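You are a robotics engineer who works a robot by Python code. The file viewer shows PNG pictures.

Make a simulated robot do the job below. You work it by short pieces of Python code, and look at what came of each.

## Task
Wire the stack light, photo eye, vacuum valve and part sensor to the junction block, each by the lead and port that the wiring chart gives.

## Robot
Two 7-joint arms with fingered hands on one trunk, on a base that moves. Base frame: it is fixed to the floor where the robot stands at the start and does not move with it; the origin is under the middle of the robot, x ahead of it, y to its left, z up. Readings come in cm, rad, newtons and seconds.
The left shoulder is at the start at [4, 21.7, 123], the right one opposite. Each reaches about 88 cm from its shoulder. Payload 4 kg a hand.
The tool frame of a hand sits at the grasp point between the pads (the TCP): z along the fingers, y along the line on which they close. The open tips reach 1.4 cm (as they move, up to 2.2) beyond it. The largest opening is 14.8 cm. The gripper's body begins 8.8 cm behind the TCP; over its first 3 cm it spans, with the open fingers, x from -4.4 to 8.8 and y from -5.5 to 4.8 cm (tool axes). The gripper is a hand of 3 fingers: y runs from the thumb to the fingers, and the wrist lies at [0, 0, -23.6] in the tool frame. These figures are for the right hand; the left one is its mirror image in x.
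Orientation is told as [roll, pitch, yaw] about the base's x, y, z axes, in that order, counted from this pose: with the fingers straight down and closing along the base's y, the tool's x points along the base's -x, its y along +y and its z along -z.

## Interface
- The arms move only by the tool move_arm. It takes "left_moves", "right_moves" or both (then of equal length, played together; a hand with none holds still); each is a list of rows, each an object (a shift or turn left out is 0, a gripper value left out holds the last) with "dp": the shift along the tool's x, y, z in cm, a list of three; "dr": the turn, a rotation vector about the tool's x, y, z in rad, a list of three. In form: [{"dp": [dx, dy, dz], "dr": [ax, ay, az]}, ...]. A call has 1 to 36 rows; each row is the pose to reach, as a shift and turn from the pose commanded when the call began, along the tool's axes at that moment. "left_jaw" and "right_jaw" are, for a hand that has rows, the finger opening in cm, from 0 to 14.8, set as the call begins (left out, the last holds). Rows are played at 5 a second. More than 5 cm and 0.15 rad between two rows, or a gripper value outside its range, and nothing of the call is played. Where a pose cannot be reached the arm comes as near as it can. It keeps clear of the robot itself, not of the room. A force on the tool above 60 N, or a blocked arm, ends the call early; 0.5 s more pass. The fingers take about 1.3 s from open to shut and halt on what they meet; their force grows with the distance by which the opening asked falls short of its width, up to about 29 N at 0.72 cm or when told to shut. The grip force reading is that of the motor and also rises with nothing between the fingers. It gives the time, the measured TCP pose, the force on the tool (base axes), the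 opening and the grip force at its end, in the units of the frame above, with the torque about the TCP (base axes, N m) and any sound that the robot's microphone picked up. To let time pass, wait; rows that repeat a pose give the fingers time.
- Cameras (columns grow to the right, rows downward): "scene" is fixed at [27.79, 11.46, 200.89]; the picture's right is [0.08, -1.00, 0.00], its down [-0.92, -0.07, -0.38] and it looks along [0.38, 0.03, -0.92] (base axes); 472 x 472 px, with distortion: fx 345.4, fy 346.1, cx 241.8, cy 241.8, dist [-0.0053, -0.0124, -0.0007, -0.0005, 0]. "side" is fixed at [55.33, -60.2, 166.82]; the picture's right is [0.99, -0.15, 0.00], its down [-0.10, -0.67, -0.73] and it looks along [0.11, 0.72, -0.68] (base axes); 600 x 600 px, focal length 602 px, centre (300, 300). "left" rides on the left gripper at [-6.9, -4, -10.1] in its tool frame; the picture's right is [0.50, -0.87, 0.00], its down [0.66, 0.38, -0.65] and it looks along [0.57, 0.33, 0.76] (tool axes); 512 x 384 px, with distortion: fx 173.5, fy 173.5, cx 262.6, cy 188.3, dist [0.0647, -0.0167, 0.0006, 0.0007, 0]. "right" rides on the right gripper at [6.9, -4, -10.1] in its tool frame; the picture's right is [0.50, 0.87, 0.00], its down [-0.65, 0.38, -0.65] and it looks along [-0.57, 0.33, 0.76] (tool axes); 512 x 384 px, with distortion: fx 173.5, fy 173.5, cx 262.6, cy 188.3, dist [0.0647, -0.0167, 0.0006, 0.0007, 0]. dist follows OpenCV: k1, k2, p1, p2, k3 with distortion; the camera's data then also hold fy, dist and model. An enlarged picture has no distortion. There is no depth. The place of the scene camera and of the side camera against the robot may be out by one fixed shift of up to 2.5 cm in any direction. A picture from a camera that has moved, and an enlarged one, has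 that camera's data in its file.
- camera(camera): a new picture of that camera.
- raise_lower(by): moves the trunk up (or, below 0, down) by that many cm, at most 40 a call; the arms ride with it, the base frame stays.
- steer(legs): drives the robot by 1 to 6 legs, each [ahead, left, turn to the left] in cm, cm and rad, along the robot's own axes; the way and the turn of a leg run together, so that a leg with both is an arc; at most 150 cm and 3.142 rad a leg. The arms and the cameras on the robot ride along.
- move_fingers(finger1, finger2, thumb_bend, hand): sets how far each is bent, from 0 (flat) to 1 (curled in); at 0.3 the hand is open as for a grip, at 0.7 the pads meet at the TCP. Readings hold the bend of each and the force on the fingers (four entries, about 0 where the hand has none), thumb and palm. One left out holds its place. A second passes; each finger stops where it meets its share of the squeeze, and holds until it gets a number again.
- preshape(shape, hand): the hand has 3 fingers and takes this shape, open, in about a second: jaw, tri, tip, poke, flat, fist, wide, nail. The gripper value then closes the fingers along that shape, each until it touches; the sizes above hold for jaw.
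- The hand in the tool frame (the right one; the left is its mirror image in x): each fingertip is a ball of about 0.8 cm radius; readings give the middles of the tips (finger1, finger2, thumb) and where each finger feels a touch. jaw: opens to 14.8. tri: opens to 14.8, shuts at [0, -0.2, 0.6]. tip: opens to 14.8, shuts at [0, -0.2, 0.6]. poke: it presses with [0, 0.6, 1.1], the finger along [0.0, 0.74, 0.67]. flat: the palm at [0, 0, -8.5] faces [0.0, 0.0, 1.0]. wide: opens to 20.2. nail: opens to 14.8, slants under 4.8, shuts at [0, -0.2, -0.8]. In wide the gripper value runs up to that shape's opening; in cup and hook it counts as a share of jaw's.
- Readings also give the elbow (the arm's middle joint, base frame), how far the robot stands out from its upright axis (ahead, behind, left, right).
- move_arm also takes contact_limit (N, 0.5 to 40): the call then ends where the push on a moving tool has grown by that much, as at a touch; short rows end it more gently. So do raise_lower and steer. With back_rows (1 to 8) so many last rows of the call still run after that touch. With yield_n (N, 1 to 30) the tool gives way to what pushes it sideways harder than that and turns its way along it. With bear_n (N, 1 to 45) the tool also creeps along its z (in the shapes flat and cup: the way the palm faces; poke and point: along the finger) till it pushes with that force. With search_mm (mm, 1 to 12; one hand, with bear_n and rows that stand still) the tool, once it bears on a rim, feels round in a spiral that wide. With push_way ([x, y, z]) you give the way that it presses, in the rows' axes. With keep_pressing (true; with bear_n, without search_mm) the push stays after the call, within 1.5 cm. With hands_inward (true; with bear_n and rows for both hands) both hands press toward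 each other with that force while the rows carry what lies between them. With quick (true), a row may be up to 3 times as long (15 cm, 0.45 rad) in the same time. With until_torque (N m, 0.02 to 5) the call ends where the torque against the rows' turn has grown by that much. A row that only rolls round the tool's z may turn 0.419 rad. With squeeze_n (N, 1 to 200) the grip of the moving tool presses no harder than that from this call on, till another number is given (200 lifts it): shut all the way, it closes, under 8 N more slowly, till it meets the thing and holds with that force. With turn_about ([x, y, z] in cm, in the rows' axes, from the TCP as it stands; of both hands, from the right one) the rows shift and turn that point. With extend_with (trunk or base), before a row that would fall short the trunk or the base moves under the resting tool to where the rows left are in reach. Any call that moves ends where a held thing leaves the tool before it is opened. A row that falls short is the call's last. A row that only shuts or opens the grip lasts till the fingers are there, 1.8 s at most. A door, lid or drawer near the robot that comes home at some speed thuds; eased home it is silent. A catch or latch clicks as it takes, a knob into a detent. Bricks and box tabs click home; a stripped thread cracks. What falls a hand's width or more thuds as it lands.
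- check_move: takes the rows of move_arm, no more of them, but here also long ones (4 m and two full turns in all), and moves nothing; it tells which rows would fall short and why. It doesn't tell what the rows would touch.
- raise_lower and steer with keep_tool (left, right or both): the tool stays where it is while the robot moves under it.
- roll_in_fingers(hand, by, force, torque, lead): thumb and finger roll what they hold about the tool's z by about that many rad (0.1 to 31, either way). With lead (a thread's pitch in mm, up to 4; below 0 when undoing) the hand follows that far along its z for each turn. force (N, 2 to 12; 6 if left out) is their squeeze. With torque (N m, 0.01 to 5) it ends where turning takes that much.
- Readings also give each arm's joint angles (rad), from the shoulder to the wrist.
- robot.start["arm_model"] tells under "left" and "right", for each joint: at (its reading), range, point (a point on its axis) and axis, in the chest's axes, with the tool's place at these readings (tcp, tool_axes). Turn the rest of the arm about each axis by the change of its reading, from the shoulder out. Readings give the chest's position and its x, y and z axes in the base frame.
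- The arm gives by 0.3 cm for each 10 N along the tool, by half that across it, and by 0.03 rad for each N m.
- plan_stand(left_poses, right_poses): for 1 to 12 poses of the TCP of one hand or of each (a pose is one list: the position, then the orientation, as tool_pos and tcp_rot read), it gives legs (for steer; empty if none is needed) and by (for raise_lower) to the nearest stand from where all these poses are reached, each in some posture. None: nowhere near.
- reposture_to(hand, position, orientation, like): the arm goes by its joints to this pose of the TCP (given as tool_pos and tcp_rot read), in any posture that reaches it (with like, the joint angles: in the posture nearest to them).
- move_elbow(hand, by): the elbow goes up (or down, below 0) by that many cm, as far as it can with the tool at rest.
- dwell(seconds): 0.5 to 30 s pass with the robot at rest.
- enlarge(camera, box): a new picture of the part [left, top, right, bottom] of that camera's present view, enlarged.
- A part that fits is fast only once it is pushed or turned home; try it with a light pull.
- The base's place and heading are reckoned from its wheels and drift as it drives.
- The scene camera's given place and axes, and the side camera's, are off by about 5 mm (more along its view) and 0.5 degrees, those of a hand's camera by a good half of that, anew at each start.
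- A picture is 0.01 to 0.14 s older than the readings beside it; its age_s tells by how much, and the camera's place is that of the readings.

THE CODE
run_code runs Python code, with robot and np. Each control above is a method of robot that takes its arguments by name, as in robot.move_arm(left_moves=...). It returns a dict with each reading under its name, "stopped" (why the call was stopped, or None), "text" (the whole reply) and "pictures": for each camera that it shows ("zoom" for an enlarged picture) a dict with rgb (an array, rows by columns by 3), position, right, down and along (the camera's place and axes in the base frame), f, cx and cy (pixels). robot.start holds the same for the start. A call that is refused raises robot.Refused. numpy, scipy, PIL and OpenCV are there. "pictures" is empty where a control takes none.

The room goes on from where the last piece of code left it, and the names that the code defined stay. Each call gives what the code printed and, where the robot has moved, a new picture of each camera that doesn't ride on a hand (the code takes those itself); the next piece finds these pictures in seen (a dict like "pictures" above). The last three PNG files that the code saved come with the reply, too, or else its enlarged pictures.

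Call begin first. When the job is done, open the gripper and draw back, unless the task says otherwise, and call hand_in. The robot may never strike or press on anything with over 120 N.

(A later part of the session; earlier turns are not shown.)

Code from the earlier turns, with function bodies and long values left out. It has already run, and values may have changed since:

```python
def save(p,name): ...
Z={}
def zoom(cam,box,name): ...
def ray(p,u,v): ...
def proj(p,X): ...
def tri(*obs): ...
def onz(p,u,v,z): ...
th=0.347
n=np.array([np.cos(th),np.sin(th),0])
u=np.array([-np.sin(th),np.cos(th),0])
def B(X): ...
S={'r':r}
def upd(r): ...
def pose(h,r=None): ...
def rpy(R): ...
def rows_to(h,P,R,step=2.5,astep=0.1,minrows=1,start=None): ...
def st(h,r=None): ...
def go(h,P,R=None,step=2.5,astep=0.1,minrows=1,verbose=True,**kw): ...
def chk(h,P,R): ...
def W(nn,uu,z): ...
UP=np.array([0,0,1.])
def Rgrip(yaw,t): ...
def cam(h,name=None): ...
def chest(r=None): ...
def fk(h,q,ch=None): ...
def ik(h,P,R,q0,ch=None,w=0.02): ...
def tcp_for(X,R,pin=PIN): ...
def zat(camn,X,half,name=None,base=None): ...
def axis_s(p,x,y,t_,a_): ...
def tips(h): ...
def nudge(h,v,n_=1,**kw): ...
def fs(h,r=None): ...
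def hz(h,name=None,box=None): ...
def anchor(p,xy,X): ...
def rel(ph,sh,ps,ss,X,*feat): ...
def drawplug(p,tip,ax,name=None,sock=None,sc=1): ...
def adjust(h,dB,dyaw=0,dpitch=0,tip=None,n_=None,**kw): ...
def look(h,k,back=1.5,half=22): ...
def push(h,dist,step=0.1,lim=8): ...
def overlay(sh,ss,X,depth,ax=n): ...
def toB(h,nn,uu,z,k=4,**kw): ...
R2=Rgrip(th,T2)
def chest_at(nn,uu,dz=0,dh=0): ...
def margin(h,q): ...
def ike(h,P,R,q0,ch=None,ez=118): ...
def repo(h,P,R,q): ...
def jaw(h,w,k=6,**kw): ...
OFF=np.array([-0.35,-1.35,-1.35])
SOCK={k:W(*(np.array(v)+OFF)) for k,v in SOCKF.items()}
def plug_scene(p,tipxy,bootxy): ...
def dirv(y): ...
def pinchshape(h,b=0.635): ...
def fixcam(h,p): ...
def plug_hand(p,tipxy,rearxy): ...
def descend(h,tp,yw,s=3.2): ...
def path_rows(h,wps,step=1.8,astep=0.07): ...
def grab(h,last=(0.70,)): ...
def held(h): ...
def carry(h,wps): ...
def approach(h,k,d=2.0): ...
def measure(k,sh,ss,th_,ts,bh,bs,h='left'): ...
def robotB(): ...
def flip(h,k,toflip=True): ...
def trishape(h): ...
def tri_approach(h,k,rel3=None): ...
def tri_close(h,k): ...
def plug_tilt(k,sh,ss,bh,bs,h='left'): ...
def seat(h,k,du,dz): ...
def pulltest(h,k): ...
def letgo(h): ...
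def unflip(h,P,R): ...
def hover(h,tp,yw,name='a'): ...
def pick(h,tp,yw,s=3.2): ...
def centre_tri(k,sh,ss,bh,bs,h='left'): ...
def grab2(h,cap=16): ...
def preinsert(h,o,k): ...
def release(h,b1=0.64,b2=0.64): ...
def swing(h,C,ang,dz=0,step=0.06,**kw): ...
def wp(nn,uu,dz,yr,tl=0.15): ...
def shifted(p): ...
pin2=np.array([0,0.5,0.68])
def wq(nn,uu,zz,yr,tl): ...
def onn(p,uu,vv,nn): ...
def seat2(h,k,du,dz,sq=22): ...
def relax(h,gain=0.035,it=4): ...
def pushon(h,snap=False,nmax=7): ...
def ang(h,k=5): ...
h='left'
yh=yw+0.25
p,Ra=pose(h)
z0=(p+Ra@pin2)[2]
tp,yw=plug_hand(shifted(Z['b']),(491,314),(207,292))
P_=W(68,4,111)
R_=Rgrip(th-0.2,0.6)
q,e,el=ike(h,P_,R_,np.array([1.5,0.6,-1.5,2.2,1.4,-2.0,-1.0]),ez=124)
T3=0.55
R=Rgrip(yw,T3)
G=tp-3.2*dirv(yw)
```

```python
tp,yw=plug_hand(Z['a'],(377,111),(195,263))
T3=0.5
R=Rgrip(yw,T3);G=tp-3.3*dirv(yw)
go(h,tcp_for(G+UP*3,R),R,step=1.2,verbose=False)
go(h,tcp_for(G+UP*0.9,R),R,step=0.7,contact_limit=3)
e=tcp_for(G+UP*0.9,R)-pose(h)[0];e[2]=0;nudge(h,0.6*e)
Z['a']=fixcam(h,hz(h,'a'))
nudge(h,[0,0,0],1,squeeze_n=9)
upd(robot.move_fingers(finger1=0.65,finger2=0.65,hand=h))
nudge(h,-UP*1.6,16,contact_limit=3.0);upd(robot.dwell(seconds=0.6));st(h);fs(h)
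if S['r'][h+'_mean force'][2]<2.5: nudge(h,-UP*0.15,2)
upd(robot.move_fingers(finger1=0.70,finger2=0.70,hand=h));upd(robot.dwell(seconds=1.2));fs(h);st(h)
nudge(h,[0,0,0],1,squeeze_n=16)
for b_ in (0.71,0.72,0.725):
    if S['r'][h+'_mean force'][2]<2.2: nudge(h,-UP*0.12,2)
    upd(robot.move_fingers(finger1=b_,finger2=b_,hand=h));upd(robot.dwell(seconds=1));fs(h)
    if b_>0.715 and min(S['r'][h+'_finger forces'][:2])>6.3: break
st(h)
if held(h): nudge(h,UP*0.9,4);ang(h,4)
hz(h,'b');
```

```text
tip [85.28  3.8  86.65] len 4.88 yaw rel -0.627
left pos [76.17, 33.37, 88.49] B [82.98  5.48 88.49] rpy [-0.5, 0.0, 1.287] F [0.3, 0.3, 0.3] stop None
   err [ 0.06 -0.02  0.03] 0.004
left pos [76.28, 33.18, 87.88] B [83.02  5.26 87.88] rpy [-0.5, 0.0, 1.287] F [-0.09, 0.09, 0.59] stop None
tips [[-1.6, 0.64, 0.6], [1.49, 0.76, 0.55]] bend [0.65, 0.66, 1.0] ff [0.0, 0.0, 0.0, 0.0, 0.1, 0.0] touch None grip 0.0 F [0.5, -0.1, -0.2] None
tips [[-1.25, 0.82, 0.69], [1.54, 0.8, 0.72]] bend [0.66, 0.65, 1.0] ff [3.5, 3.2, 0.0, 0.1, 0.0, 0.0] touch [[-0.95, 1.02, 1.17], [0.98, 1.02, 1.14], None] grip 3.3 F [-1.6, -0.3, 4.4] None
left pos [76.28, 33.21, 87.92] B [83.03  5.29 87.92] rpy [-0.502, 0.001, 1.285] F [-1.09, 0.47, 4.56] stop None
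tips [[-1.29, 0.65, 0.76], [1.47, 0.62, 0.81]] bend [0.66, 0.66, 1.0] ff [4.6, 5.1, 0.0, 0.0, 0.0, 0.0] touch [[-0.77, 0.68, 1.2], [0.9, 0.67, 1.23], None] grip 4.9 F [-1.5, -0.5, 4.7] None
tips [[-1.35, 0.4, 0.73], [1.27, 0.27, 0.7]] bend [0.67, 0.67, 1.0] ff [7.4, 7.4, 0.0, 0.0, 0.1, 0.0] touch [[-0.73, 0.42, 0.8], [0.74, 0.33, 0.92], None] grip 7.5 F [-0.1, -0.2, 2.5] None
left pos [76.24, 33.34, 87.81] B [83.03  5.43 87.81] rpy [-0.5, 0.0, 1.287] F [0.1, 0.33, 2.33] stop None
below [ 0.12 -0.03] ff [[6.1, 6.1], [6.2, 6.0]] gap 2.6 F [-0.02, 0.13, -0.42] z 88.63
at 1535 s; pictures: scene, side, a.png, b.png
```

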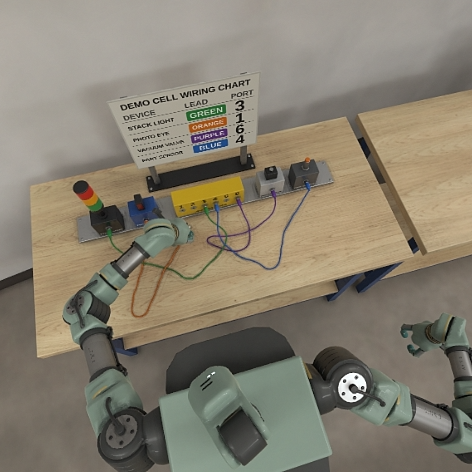

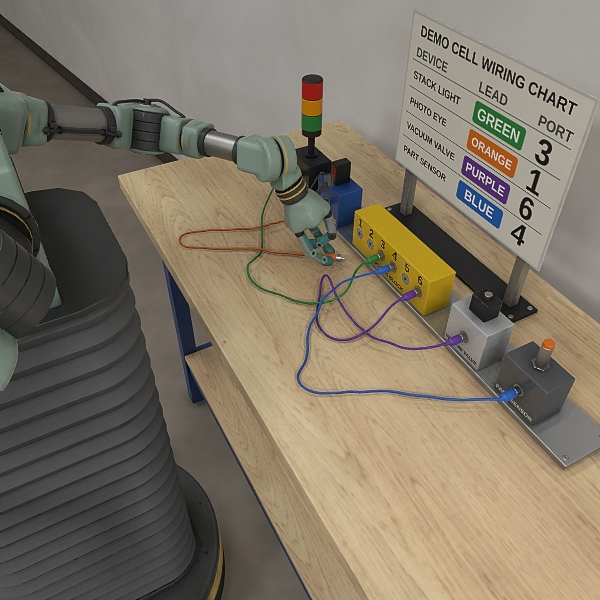

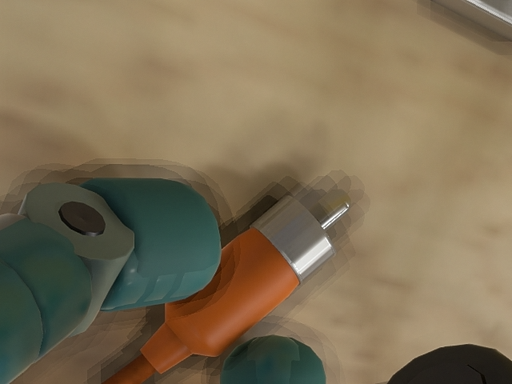

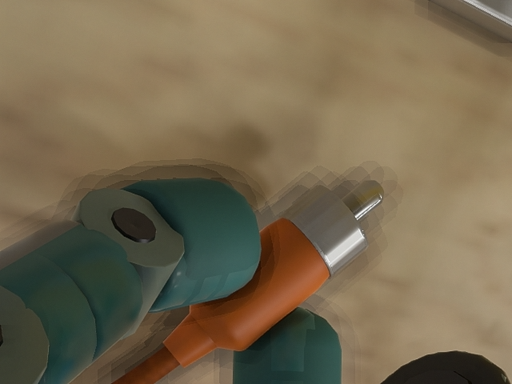

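```python
TIP=np.array([0,-2.35,2.2]);Rin=Rgrip(th,0.48)
ok=carry('left',[wq(82.7,5.2,89,-0.25,T3),(tcp_for(SOCK['p1']-3.3*n,Rin,TIP),Rin)])
if ok:
    go('left',tcp_for(SOCK['p1']-1.5*n+UP*0.2,Rin,TIP),Rin,step=0.4,contact_limit=3);fs('left')
    print(S['r']['left_joint angles'],B(np.array(S['r']['left_elbow'])))
    look('left','p1',back=2.0)
```

```text
left pos [76.12, 32.96, 89.83] B [82.79  5.11 89.83] rpy [-0.499, 0.0, 1.669] F [-0.3, 0.7, 0.3] stop None
   err [-0.01  0.07  0.01] 0.002
tips [[-1.35, 0.4, 0.73], [1.25, 0.43, 0.85]] bend [0.67, 0.66, 1.0] ff [6.1, 6.0, 0.0, 0.0, 0.0, 0.1] touch [[-0.74, 0.5, 0.86], [0.71, 0.55, 0.9], None] grip 5.8 F [-0.3, 0.7, 0.3] None
left pos [76.55, 33.01, 92.42] B [83.21  5.01 92.42] rpy [-0.487, -0.003, 1.919] F [0.1, -0.8, -0.2] stop None
   err [-0.04 -0.02 -0.02] 0.008
tips [[-1.35, 0.4, 0.73], [1.25, 0.43, 0.85]] bend [0.67, 0.66, 1.0] ff [6.1, 6.1, 0.0, 0.0, 0.0, 0.0] touch [[-0.69, 0.48, 0.83], [0.72, 0.52, 0.93], None] grip 6.1 F [0.1, -0.8, -0.2] None
left pos [78.17, 33.6, 92.63] B [84.94  5.01 92.63] rpy [-0.473, 0.002, 1.918] F [-0.3, -0.6, -0.7] stop None
   err [ 0.03 -0.   -0.03] 0.007
tips [[-1.35, 0.4, 0.73], [1.25, 0.43, 0.85]] bend [0.67, 0.66, 1.0] ff [6.1, 6.0, 0.1, 0.0, 0.0, 0.0] touch [[-0.67, 0.44, 0.84], [0.68, 0.52, 0.92], None] grip 6.2 F [-0.3, -0.6, -0.7] None
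[1.211, 0.23, -1.319, 1.408, 1.312, -1.745, -1.489] [ 58.73  28.93 112.24]
at 1540 s; pictures: scene, side, a.png, b.png
```

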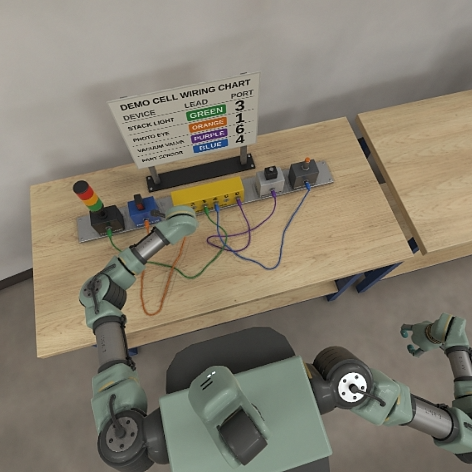

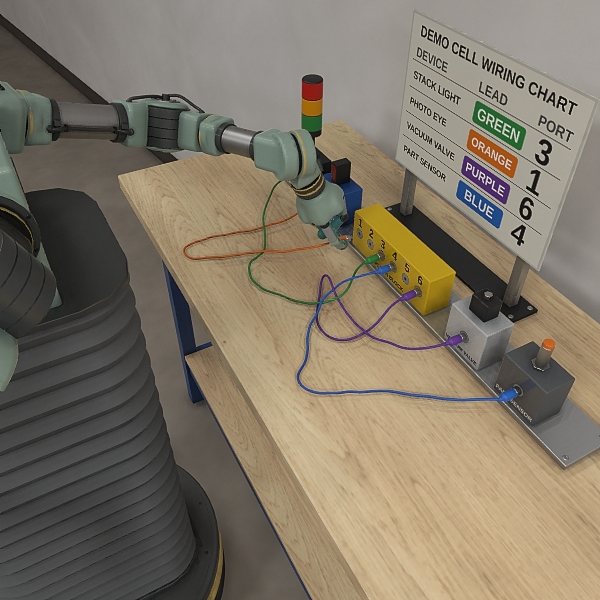

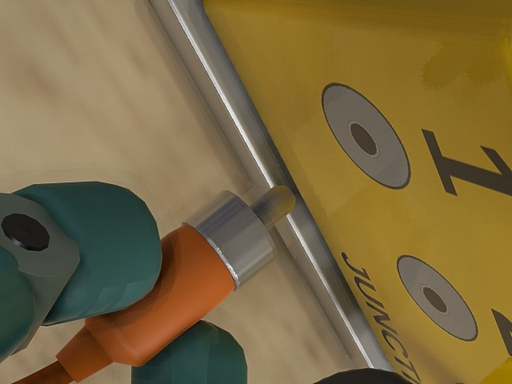

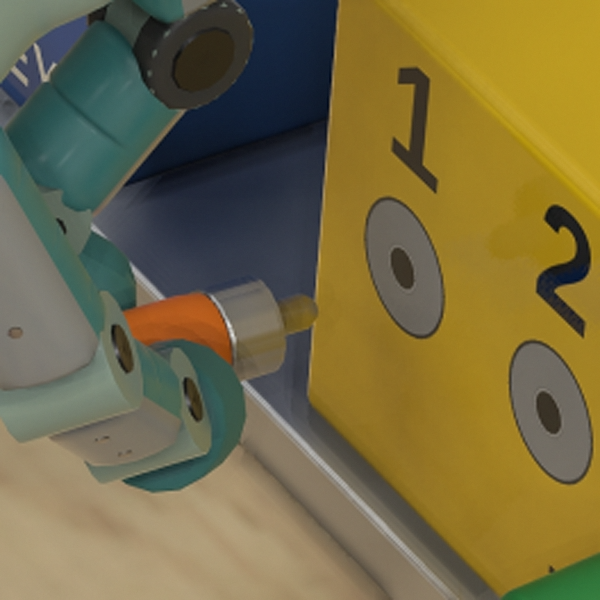

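```python
o,ya,pi_=measure('p1',(363,138),(402,268),(290,195),(314,310),(210,256),(213,337))
adjust('left',(-0.8-o[0],-o[1],-o[2]),-0.8*np.clip(ya,-.15,.15),-0.8*(np.clip(pi_,-.12,.12)+0.03));fs('left');look('left','p1',back=2.0);
```

```text
hand cam shift [ 0.03 -0.05  0.05]
rel [-1.59 -0.06 -0.18] [0.0, 0.0]
rel [-3.35  0.02 -0.12] [0.04, 0.04]
len 1.77 yaw -0.049 pitch -0.031
tips [[-1.35, 0.4, 0.73], [1.25, 0.43, 0.85]] bend [0.67, 0.66, 1.0] ff [6.2, 6.2, 0.0, 0.0, 0.0, 0.0] touch [[-0.77, 0.48, 0.82], [0.74, 0.44, 0.94], None] grip 5.7 F [0.1, 0.0, 1.0] None
at 1541 s; pictures: scene, side, d.png, a.png, b.png
```

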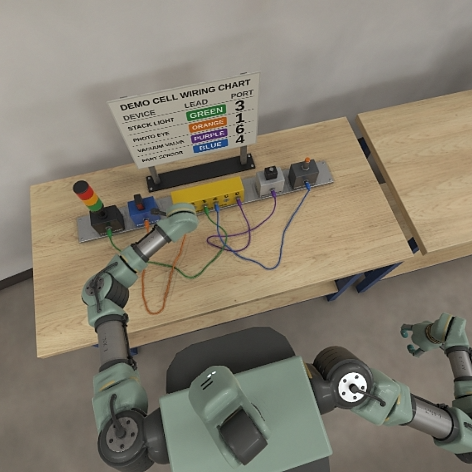

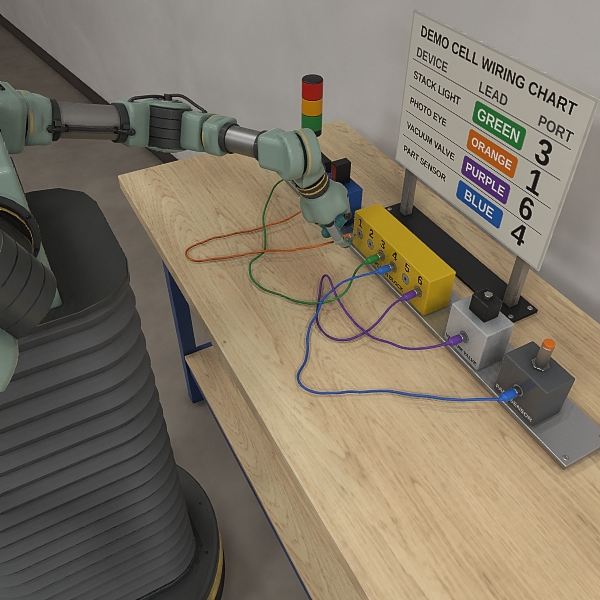

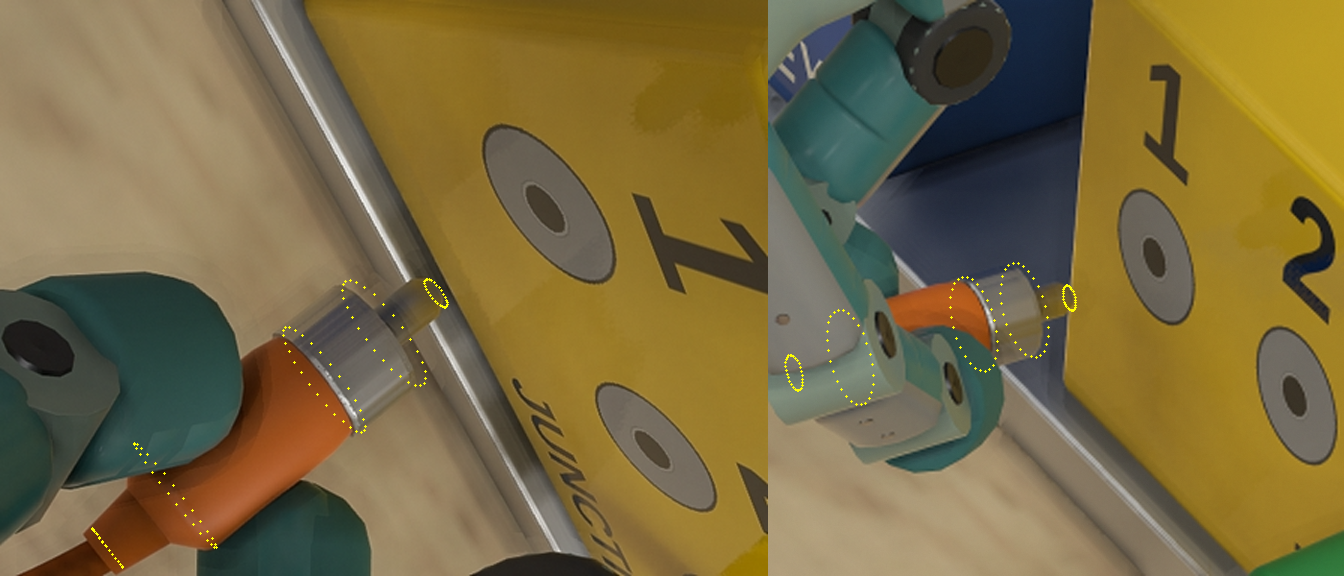

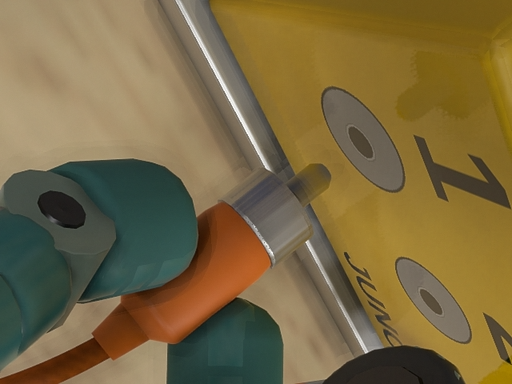

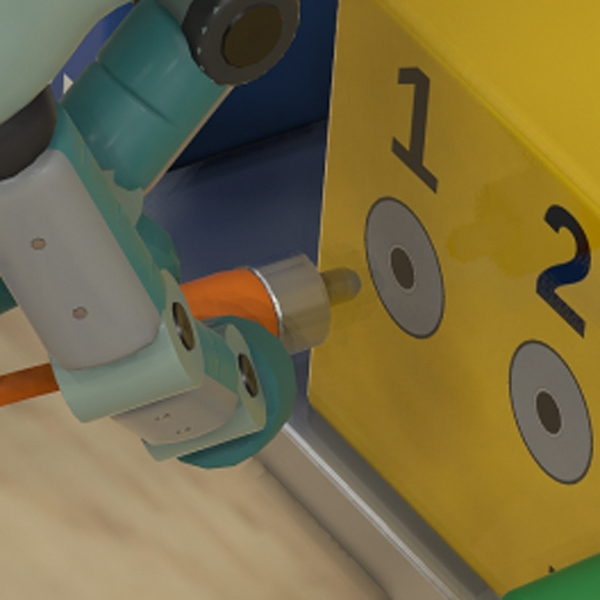

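```python
o,ya,pi_=measure('p1',(360,141),(402,268),(326,173),(357,282),(246,234),(257,311))
if abs(ya)<0.07 and abs(pi_)<0.08:
    adjust(h,(-0.45-o[0],-o[1],-o[2]));last=0
    for i in range(9):
        if not held(h): print('LOST');break
        push(h,0.35 if i<2 else 0.18,lim=5)
        F=B(np.array(S['r'][h+'_mean force']))
        if F[0]<-6.3 or (F[0]<-3.5 and F[0]>last-0.15): break
        if F[0]<-2: nudge(h,UP*0.03)
        last=F[0]
    ang(h,1)
    look(h,'p1',back=2.0)
```

```text
hand cam shift [ 0.13 -0.03  0.08]
rel [-0.84 -0.05  0.07] [0.0, 0.0]
rel [-2.6  -0.01  0.12] [0.03, 0.03]
len 1.77 yaw -0.021 pitch -0.031
push 0.35 TCP [86.46  4.92 92.7 ] F [-0.08  0.23 -0.3 ] ff [6.1, 6.1] tips [[-1.35, 0.4, 0.73], [1.25, 0.43, 0.85]]  []
push 0.35 TCP [86.64  5.06 92.62] F [-2.5   0.26  0.16] ff [6.4, 6.2] tips [[-1.31, 0.53, 0.82], [1.17, 0.53, 0.83]]  []
push 0.18 TCP [86.95  4.98 92.69] F [-4.18  0.23  0.53] ff [6.5, 6.6] tips [[-1.32, 0.62, 0.76], [1.11, 0.6, 0.87]]  []
push 0.18 TCP [87.18  4.8  92.73] F [-5.36  0.18  0.54] ff [6.8, 6.4] tips [[-1.29, 0.68, 0.79], [1.14, 0.73, 0.78]]  []
push 0.18 TCP [87.22  4.87 92.82] F [-6.01  0.35  0.24] ff [6.9, 6.5] tips [[-1.29, 0.68, 0.79], [1.14, 0.73, 0.78]]  []
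push 0.18 TCP [87.42  4.99 92.88] F [-5.58  0.7   0.38] ff [3.4, 3.5] tips [[-1.15, 0.7, 0.9], [1.05, 0.74, 0.8]]  []
below [0.28 0.19] ff [[4.5, 4.6], [4.5, 4.6]] gap 2.24 F [-3.59, -0.8, 0.54] z 92.85
at 1553 s; pictures: scene, side, d.png, a.png, b.png
```

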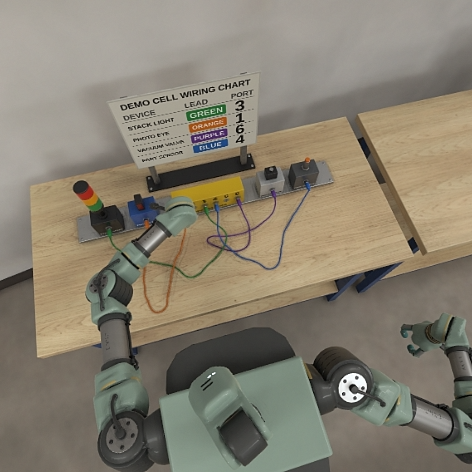

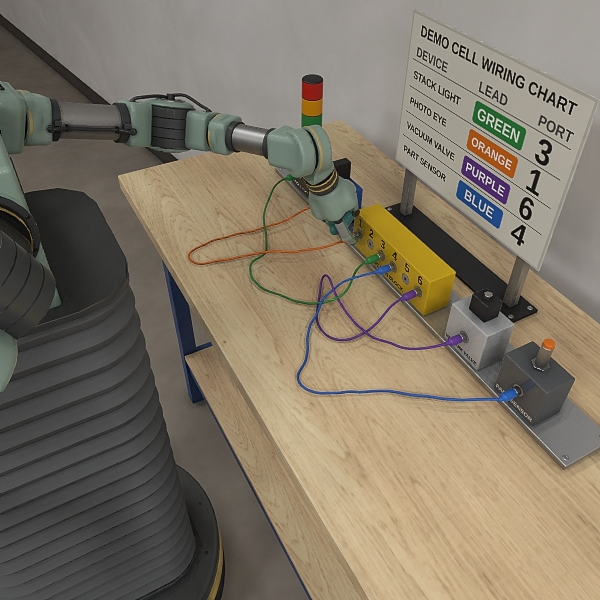

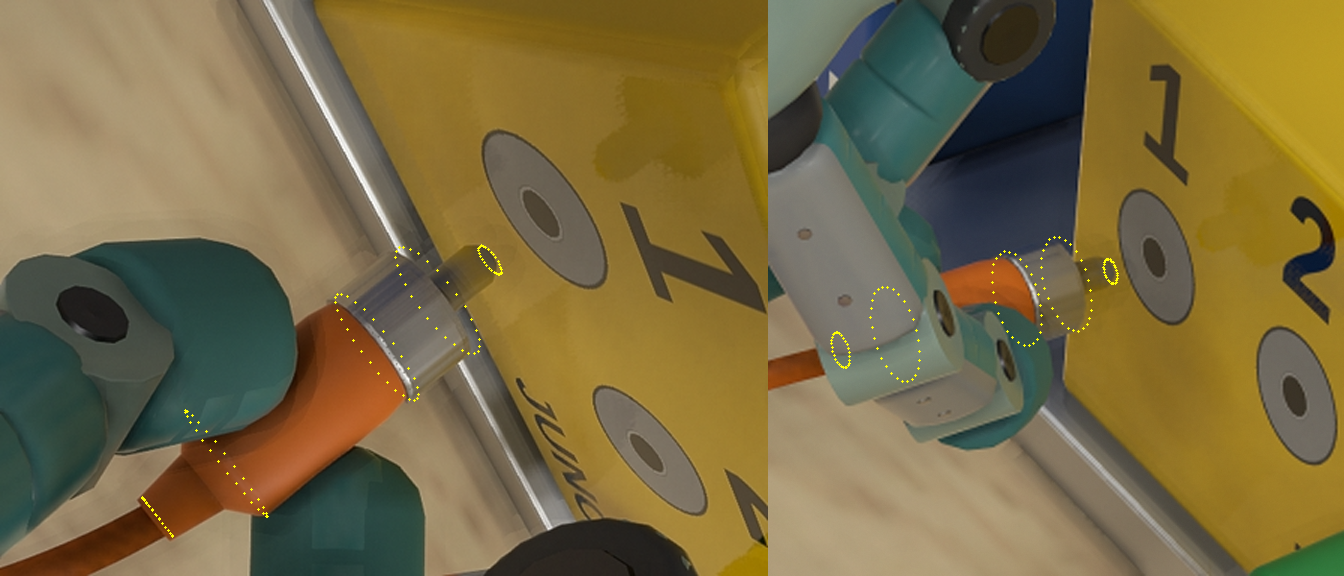

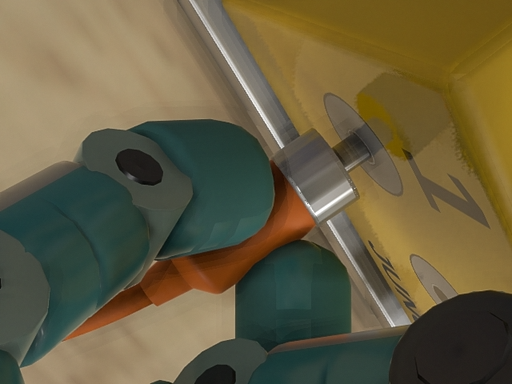

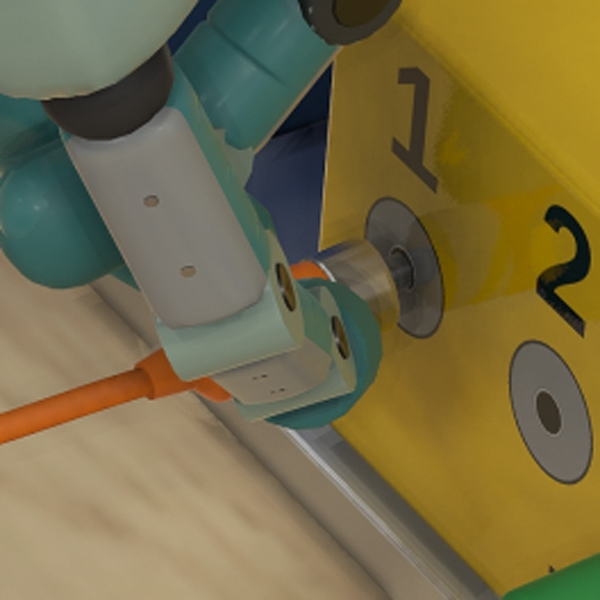

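```python
upd(robot.move_fingers(finger1=0.645,finger2=0.645,hand=h))
nudge(h,W(-0.5,0.0,-0.8),2)
upd(robot.move_fingers(finger1=0.675,finger2=0.675,hand=h));fs(h)
upd(robot.move_fingers(finger1=0.72,finger2=0.72,hand=h));fs(h)
upd(robot.dwell(seconds=0.6));fs(h)
if min(S['r'][h+'_finger forces'][:2])>1:
    nudge(h,UP*0.45,4);ang(h,2)
st(h)
look(h,'p1',back=2.0);
```

```text
tips [[-1.34, 0.7, 0.63], [1.33, 0.68, 0.67]] bend [0.66, 0.66, 1.0] ff [6.1, 5.7, 0.0, 0.0, 0.0, 0.0] touch [[-0.71, 0.72, 0.59], [0.66, 0.69, 0.64], None] grip 5.8 F [-2.0, -0.5, 0.3] None
tips [[-1.3, 0.68, 0.67], [1.3, 0.54, 0.75]] bend [0.66, 0.66, 1.0] ff [4.9, 4.8, 0.0, 0.0, 0.1, 0.1] touch [[-0.8, 0.71, 0.73], [0.62, 0.54, 0.66], None] grip 4.7 F [-2.2, -1.2, -0.6] None
tips [[-1.3, 0.68, 0.67], [1.3, 0.54, 0.75]] bend [0.66, 0.66, 1.0] ff [4.8, 4.7, 0.1, 0.1, 0.0, 0.1] touch [[-0.79, 0.63, 0.71], [0.71, 0.56, 0.69], None] grip 5.0 F [-3.5, -1.2, 0.2] None
below [ 0.07 -0.01] ff [[4.6, 5.0], [4.7, 4.8]] gap 2.6 F [-2.69, -1.11, -0.71] z 92.37
left pos [79.98, 34.1, 92.37] B [86.81  4.87 92.37] rpy [-0.475, 0.0, 1.954] F [-2.69, -1.11, -0.71] stop None
at 1560 s; pictures: scene, side, a.png, b.png
```

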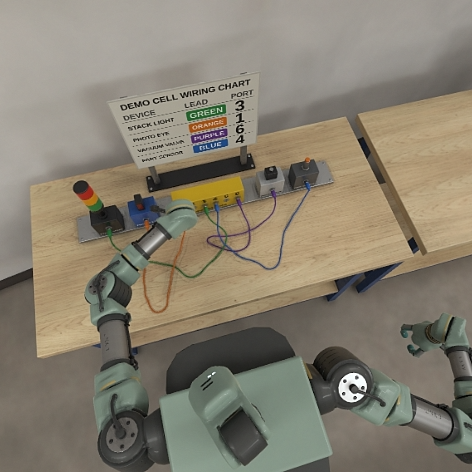

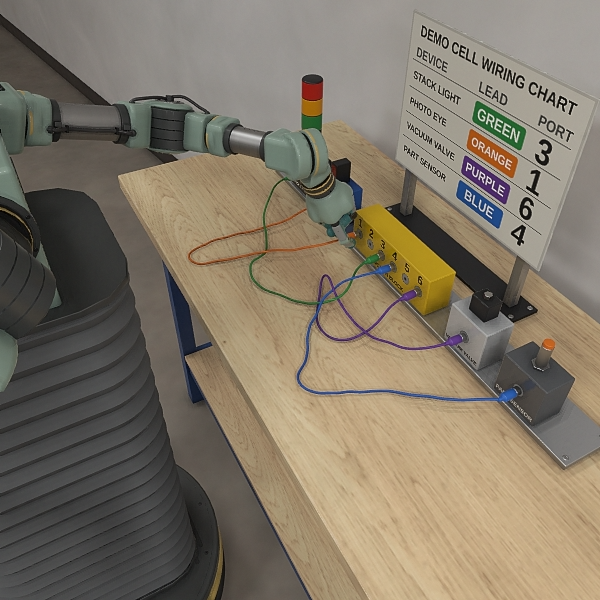

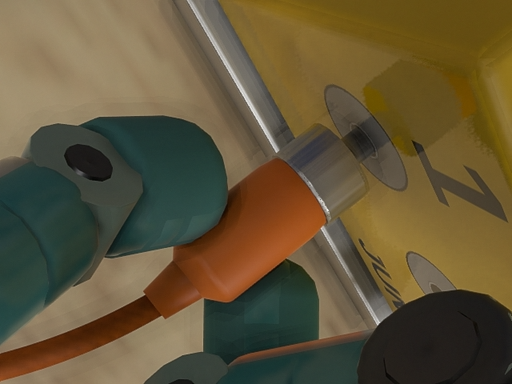

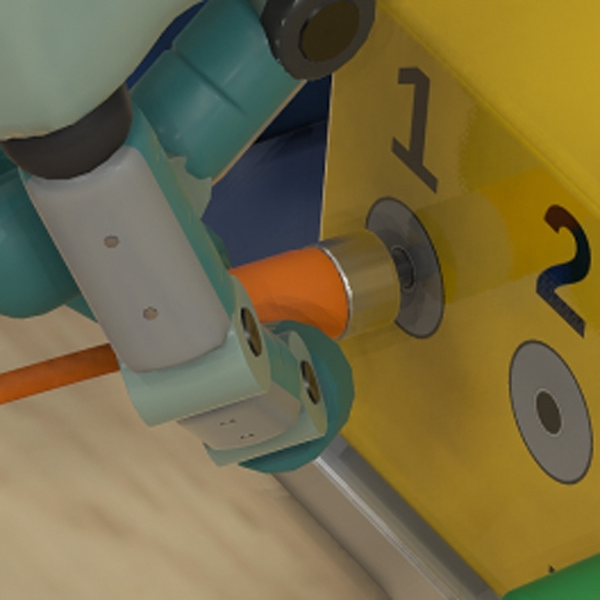

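```python
upd(robot.move_fingers(finger1=0.725,finger2=0.725,hand=h));upd(robot.dwell(seconds=0.8));fs(h);st(h)
last=0
for i in range(6):
    F=B(np.array(S['r'][h+'_mean force']))
    if F[0]<-7.0 or (i>0 and F[0]<-4.5 and F[0]>last-0.15): break
    last=F[0]
    push(h,0.14,lim=5)
ang(h,1)
look(h,'p1',back=2.0);
```

```text
tips [[-1.31, 0.6, 0.8], [1.3, 0.54, 0.75]] bend [0.66, 0.66, 1.0] ff [5.3, 5.4, 0.0, 0.0, 0.0, 0.0] touch [[-0.87, 0.65, 0.79], [0.64, 0.59, 0.73], None] grip 5.1 F [-3.8, -1.3, 0.2] None
left pos [79.95, 34.1, 92.39] B [86.78  4.88 92.39] rpy [-0.475, 0.0, 1.954] F [-3.61, -0.86, -0.35] stop None
push 0.14 TCP [86.85  4.83 92.41] F [-5.23  0.55 -0.49] ff [5.8, 5.3] tips [[-1.29, 0.67, 0.73], [1.16, 0.71, 0.72]]  []
push 0.14 TCP [86.99  4.76 92.29] F [-7.07  0.03 -0.54] ff [6.3, 5.9] tips [[-1.45, 0.7, 0.79], [1.23, 0.71, 0.81]]  []
below [-0.01 -0.  ] ff [[6.2, 6.0], [6.2, 6.0]] gap 2.68 F [-6.34, -2.22, -0.09] z 92.28
at 1564 s; pictures: scene, side, a.png, b.png
```

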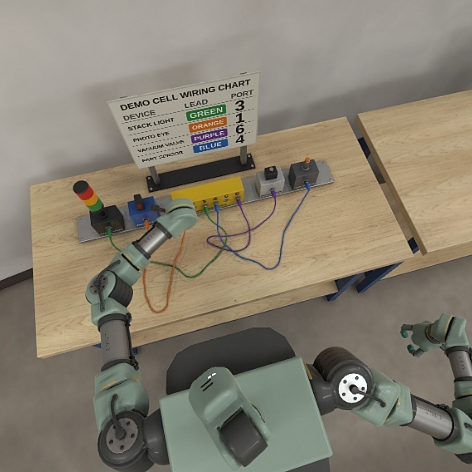

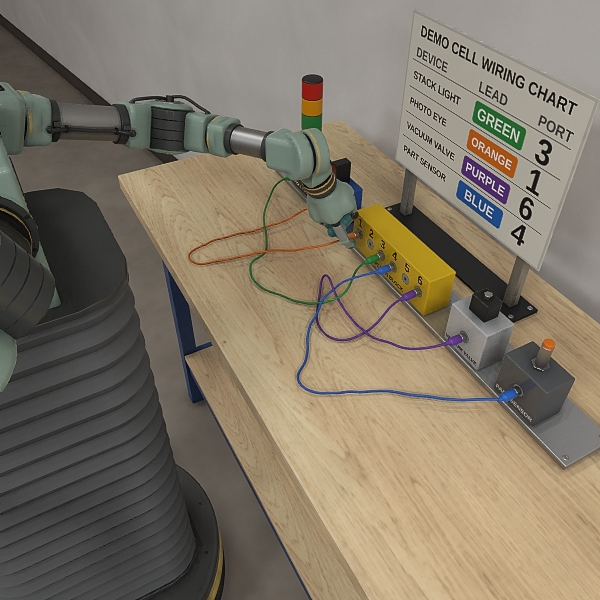

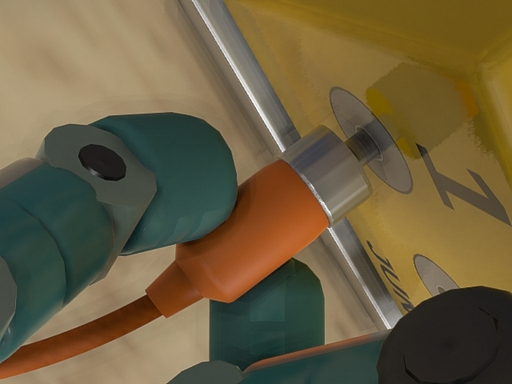

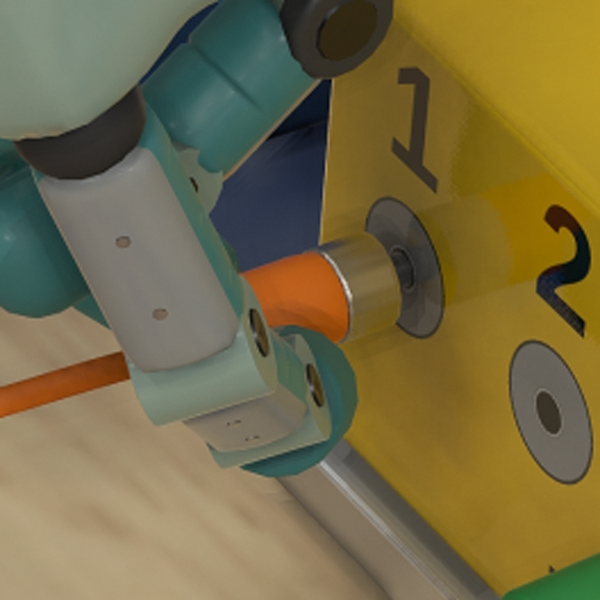

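```python
k='p1';nudge(h,UP*0.06,1)
release('left',0.64,0.64)
zat('side',SOCK[k]-2.0*n-W(*OFF),22,'c')
go('left',W(76,5,104),Rgrip(th,0.75))
trishape('left')
Pt=SOCK[k]+W(-3.45,-0.15,0.15)
go('left',Pt+UP*9-n*3,R2,verbose=False)
el=S['r']['left_elbow'][2]
if el<118: upd(robot.move_elbow(hand='left',by=float(min(12,120-el))))
go('left',Pt+UP*4-n*0.5,R2,step=1.2,contact_limit=5)
go('left',Pt,R2,step=0.4,contact_limit=2.5);fs('left')
print(S['r']['left_joint angles'],B(np.array(S['r']['left_elbow'])))
look('left',k,back=3,half=30);
```

```text
push 0.15 TCP [87.22  4.91 92.43] F [-6.98  0.94 -0.65] ff [6.3, 5.9] tips [[-1.45, 0.7, 0.79], [1.22, 0.75, 0.8]]  []
left pos [80.05, 34.21, 92.36] B [86.91  4.95 92.36] rpy [-0.475, 0.001, 1.952] F [-2.63, -0.7, 0.11] stop None
tips [[-1.64, 0.96, 0.63], [1.65, 0.91, 0.6]] bend [0.64, 0.64, 1.0] ff [0.0, 0.0, 0.0, 0.0, 0.0, 0.1] touch None grip 0.0 F [-0.1, -0.8, 0.6] None
left pos [79.16, 33.76, 96.35] B [85.92  4.83 96.35] rpy [-0.476, 0.002, 1.954] F [0.5, -0.9, 0.4] stop None
left pos [69.91, 30.74, 103.99] B [ 76.2    5.13 103.99] rpy [-0.75, -0.001, 1.918] F [0.4, -1.2, 0.7] stop None
   err [-0.14 -0.19  0.01] 0.001
left pos [79.11, 33.72, 95.69] B [85.86  4.81 95.69] rpy [-1.291, 0.002, 1.919] F [0.2, -0.5, 0.4] stop None
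   err [-0.24 -0.04 -0.01] 0.002
left pos [79.16, 33.82, 91.88] B [85.94  4.88 91.88] rpy [-1.294, -0.008, 1.92] F [-0.4, 0.8, 0.0] stop None
   err [ 0.18  0.03 -0.2 ] 0.009
tips [[-2.04, 1.1, 0.61], [1.99, 1.11, 0.62]] bend [0.62, 0.62, 0.62] ff [0.0, 0.0, 0.0, 0.0, 0.0, 0.1] touch None grip 0.1 F [-0.4, 0.8, 0.0] None
[1.351, 0.182, -2.149, 1.6, 0.464, -1.7, -0.483] [ 60.    27.57 114.81]
at 1585 s; pictures: scene, side, c.png, a.png, b.png
```

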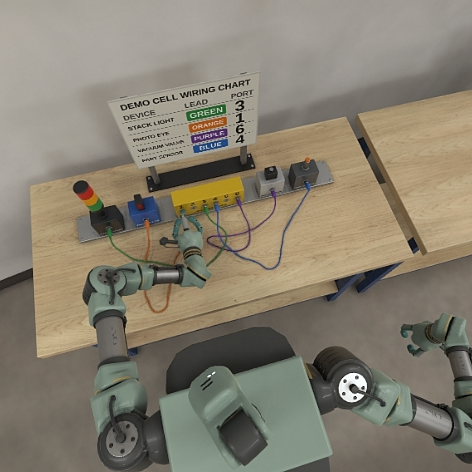

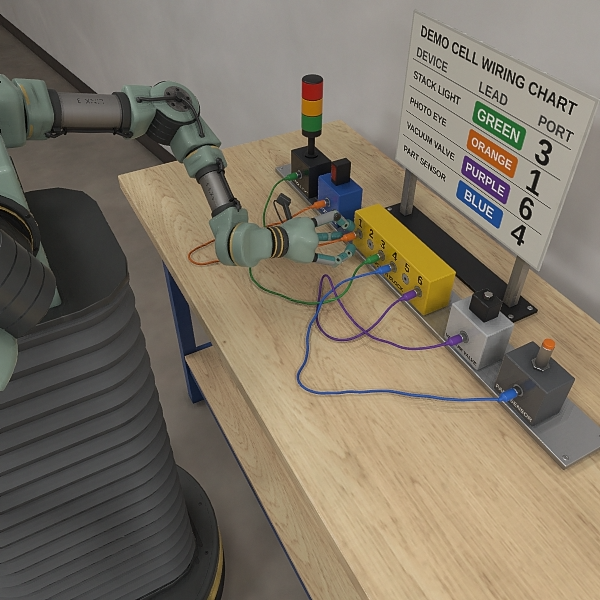

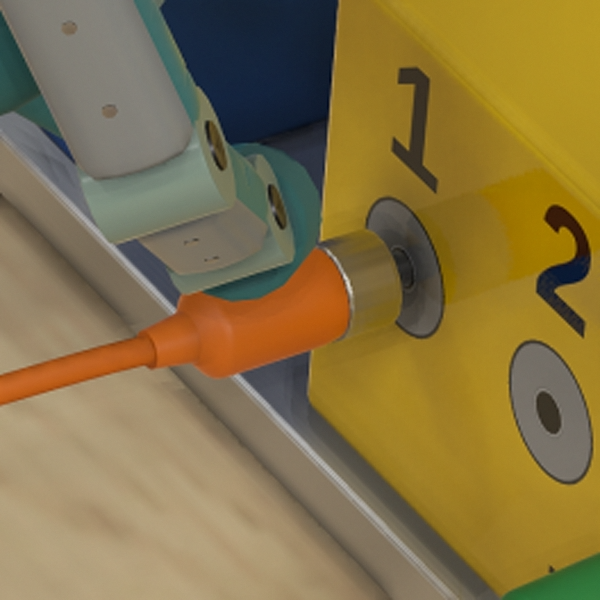

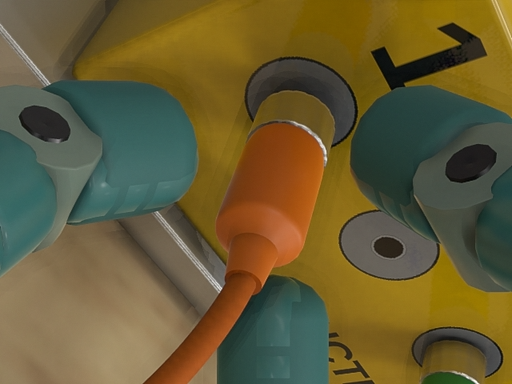

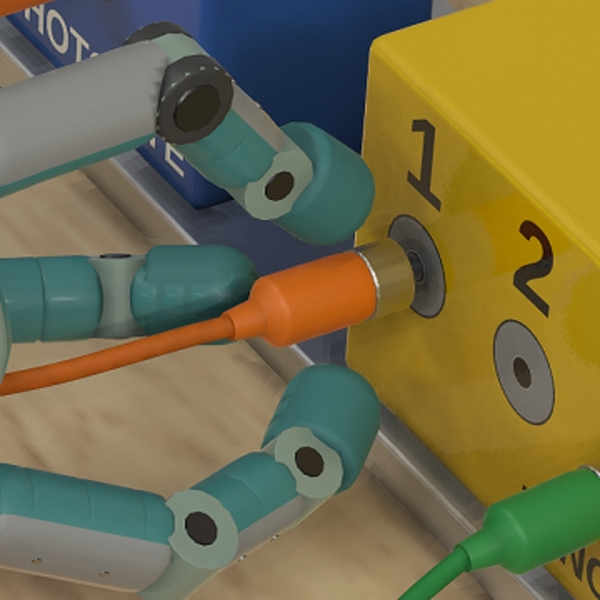

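```python
centre_tri(k,(301,104),(416,266),(243,281),(228,327))
nudge('left',n*0.25,1)
tri_close('left',k)
```

```text
hand cam shift [ 0.09 -0.07  0.22]
rel [-4.49  0.    0.07] [0.01, 0.01]
off axis [0.   0.05] move [ 0.   -0.06 -0.22]
tips [[-1.24, 0.75, 0.64], [1.06, 0.68, 0.61]] bend [0.67, 0.67, 0.67] ff [4.8, 3.4, 0.1, 0.1, 4.9, 0.0] touch [[-0.66, 0.38, 0.55], [0.57, 0.37, 0.53], [0.0, -0.77, 0.8]] grip 3.7 F [0.0, 0.8, 0.3] None
left pos [79.42, 33.86, 91.42] B [86.2   4.83 91.42] rpy [-1.294, -0.007, 1.92] F [-0.1, 0.39, 0.4] stop None
at 1590 s; pictures: scene, side, a.png, b.png
```

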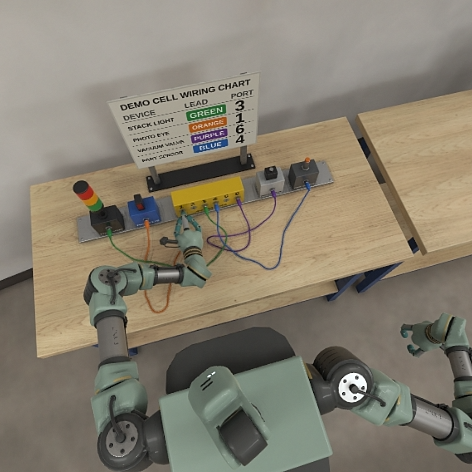

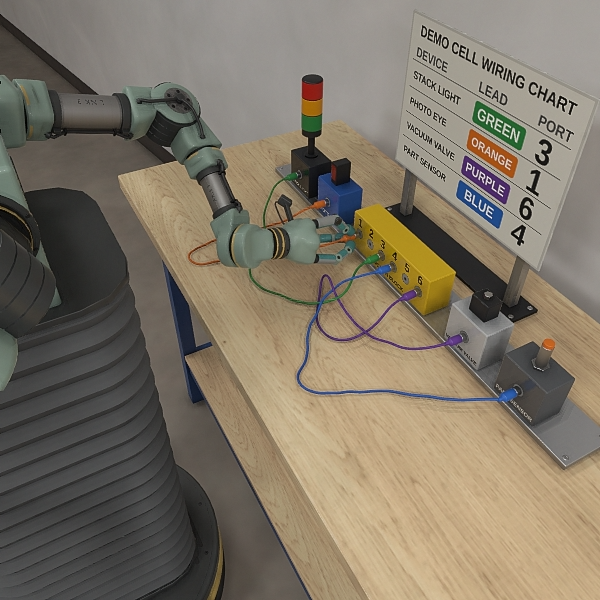

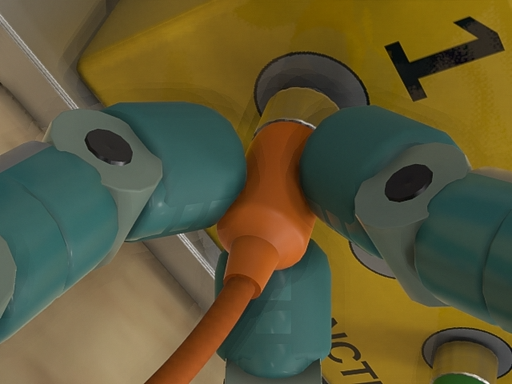

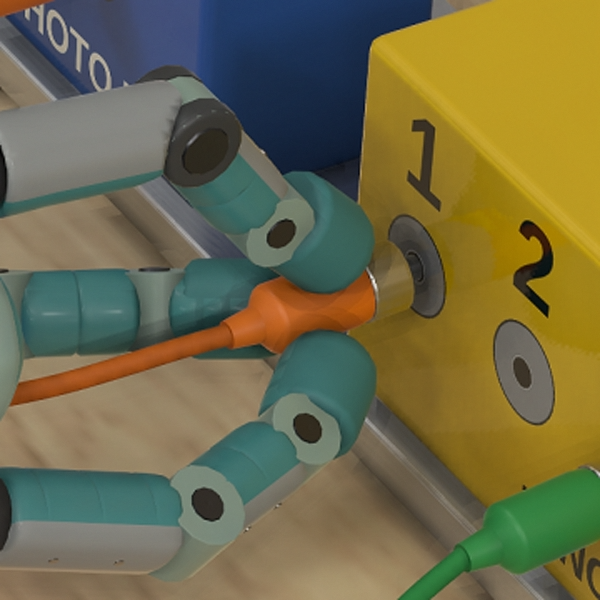

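```python
du,dz=plug_tilt(k,(311,99),(416,266),(242,287),(226,335))
nudge('left',-u*du-UP*dz*0.9,3)
jaw('left',0,k=8,squeeze_n=22);fs('left');st('left')
sn=pushon('left',nmax=10)
look('left',k,back=3,half=30);
```

```text
hand cam shift [ 0.03 -0.04  0.09]
rel [-4.56 -0.01 -0.12] [0.02, 0.02]
grip point off axis -0.008877530264607969 -0.08747392704296349
tips [[-1.09, 0.51, 0.55], [0.99, 0.66, 0.46]] bend [0.67, 0.68, 0.67] ff [14.4, 13.2, 0.0, 0.0, 15.7, 0.1] touch [[-0.67, 0.35, 0.54], [0.58, 0.32, 0.54], [0.05, -0.78, 0.71]] grip 15.5 F [1.3, -0.1, 0.8] None
left pos [79.38, 33.91, 91.64] B [86.18  4.89 91.64] rpy [-1.295, -0.007, 1.92] F [0.2, 0.24, 0.52] stop None
push 0.2 TCP [86.29  4.79 91.76] F [-2.03  0.49  0.45] ff [21.8, 19.9] tips [[-1.1, 0.77, 0.67], [0.99, 0.66, 0.46]]  []
push 0.2 TCP [86.26  4.89 91.58] F [-6.86  0.94  1.56] ff [23.0, 20.3] tips [[-1.1, 0.77, 0.67], [0.99, 0.66, 0.46]]  []
push 0.2 TCP [86.3   4.86 91.56] F [-9.26  1.19  1.95] ff [23.4, 20.6] tips [[-1.1, 0.77, 0.67], [0.99, 0.66, 0.46]]  []
push 0.2 TCP [86.57  4.73 91.7 ] F [-11.43   1.05   2.22] ff [23.9, 21.1] tips [[-1.1, 0.77, 0.67], [0.99, 0.66, 0.46]]  []
push 0.2 TCP [86.62  4.87 91.68] F [-13.43   1.33   2.83] ff [23.7, 21.1] tips [[-1.1, 0.74, 0.48], [0.99, 0.66, 0.46]]  []
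push 0.2 TCP [86.97  4.8  91.66] F [-12.14   1.67   1.98] ff [23.8, 21.1] tips [[-1.12, 0.72, 0.6], [0.99, 0.66, 0.46]]  ['heard: snap']
push 0.2 TCP [86.98  4.8  91.66] F [-14.06   2.08   1.96] ff [23.9, 21.0] tips [[-1.12, 0.72, 0.6], [0.99, 0.66, 0.46]]  []
SNAP True
at 1601 s; pictures: scene, side, a.png, b.png
```

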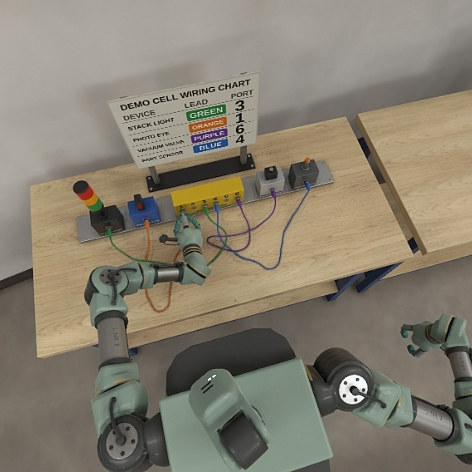

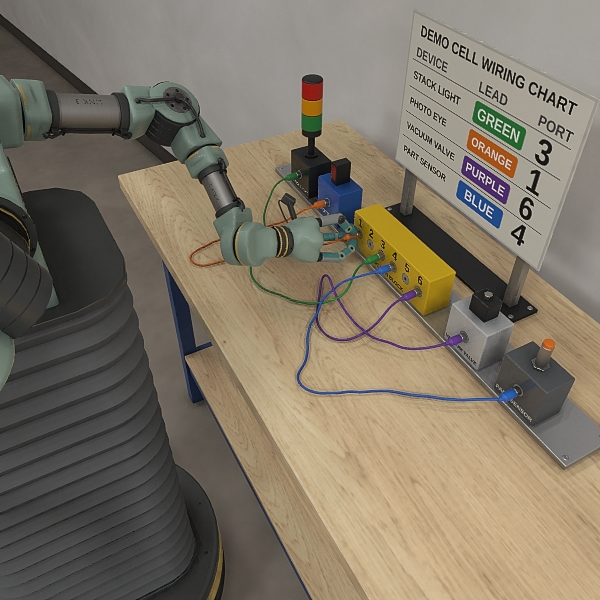

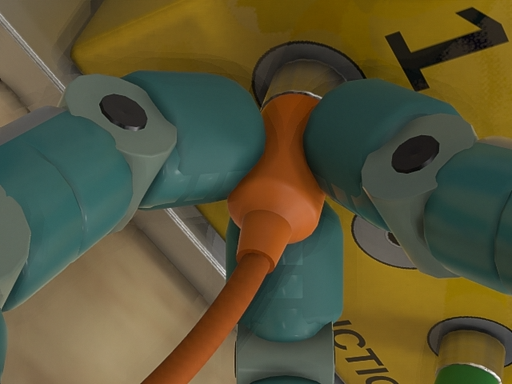

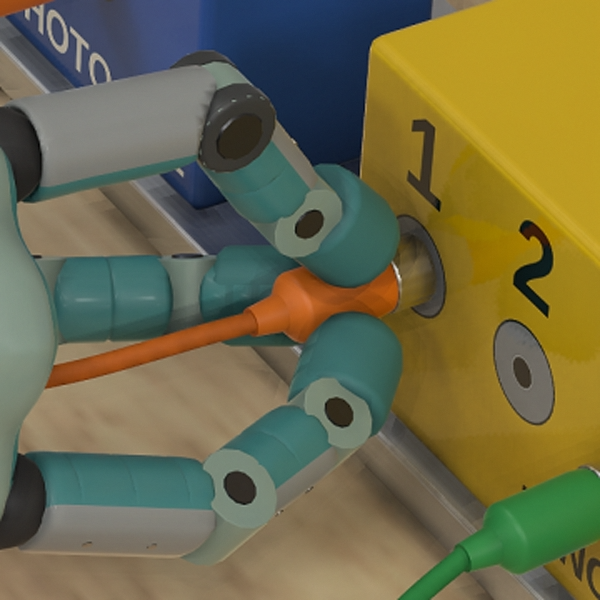

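```python
nudge('left',u*0.05+UP*0.05,1);push('left',0.15,lim=15)
pulltest('left','p1')
jaw('left',3.0,k=6);fs('left')
nudge('left',UP*5-n*1,8,contact_limit=4);st('left')
go('left',W(74,6,108),Rgrip(th,0.9))
go('left',W(62,14,114),Rgrip(th,0.6))
zat('side',W(88,-5,91.5)-W(*OFF),48,'a')
zat('side',W(88,24,91.5)-W(*OFF),32,'b')
zat('side',W(88,-34,91.5)-W(*OFF),48,'c');
```

```text
push 0.15 TCP [87.    4.8  91.68] F [-16.45   1.78   1.14] ff [24.2, 21.2] tips [[-1.12, 0.72, 0.6], [0.99, 0.66, 0.46]]  []
push -0.5 TCP [86.95  4.82 91.68] F [-8.64  0.67 -0.1 ] ff [23.3, 21.0] tips [[-1.12, 0.72, 0.6], [0.99, 0.66, 0.46]]  []
push -0.5 TCP [86.91  4.85 91.82] F [-0.1  -1.02 -1.2 ] ff [19.0, 18.4] tips [[-1.11, 0.59, 0.54], [0.99, 0.66, 0.46]]  []
push -0.2300789037305945 TCP [86.86  4.89 91.82] F [ 2.51 -1.83 -0.41] ff [19.6, 19.3] tips [[-1.11, 0.59, 0.54], [1.03, 0.5, 0.51]]  []
push -0.15 TCP [86.78  4.95 91.76] F [ 5.04 -1.81 -0.02] ff [19.5, 19.2] tips [[-1.11, 0.59, 0.54], [1.03, 0.5, 0.51]]  []
push 0.7 TCP [86.78  4.89 91.79] F [-5.19 -0.1   2.41] ff [20.7, 19.7] tips [[-1.11, 0.59, 0.54], [0.98, 0.58, 0.45]]  []
push -0.2096735835534972 TCP [86.75  4.89 91.79] F [-1.86 -0.35  1.98] ff [20.4, 19.7] tips [[-1.11, 0.59, 0.54], [0.98, 0.58, 0.45]]  []
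tips [[-1.95, 1.11, 0.6], [1.97, 1.19, 0.65]] bend [0.62, 0.62, 0.62] ff [0.0, 0.0, 0.1, 0.0, 0.0, 0.0] touch None grip 0.0 F [-0.3, 0.8, -0.3] None
left pos [79.15, 33.96, 96.83] B [85.98  5.02 96.83] rpy [-1.294, -0.008, 1.92] F [-0.4, -0.4, -1.2] stop None
left pos [67.34, 30.83, 108.08] B [ 73.81   6.09 108.08] rpy [-0.895, 0.001, 1.91] F [0.1, -0.8, -0.2] stop None
   err [ 0.21 -0.02 -0.08] 0.009
left pos [53.68, 34.08, 113.94] B [ 62.07  13.79 113.94] rpy [-0.602, 0.003, 1.921] F [0.2, -0.8, 0.4] stop None
   err [-0.14  0.17  0.06] 0.005
at 1621 s; pictures: scene, side, a.png, b.png, c.png
```

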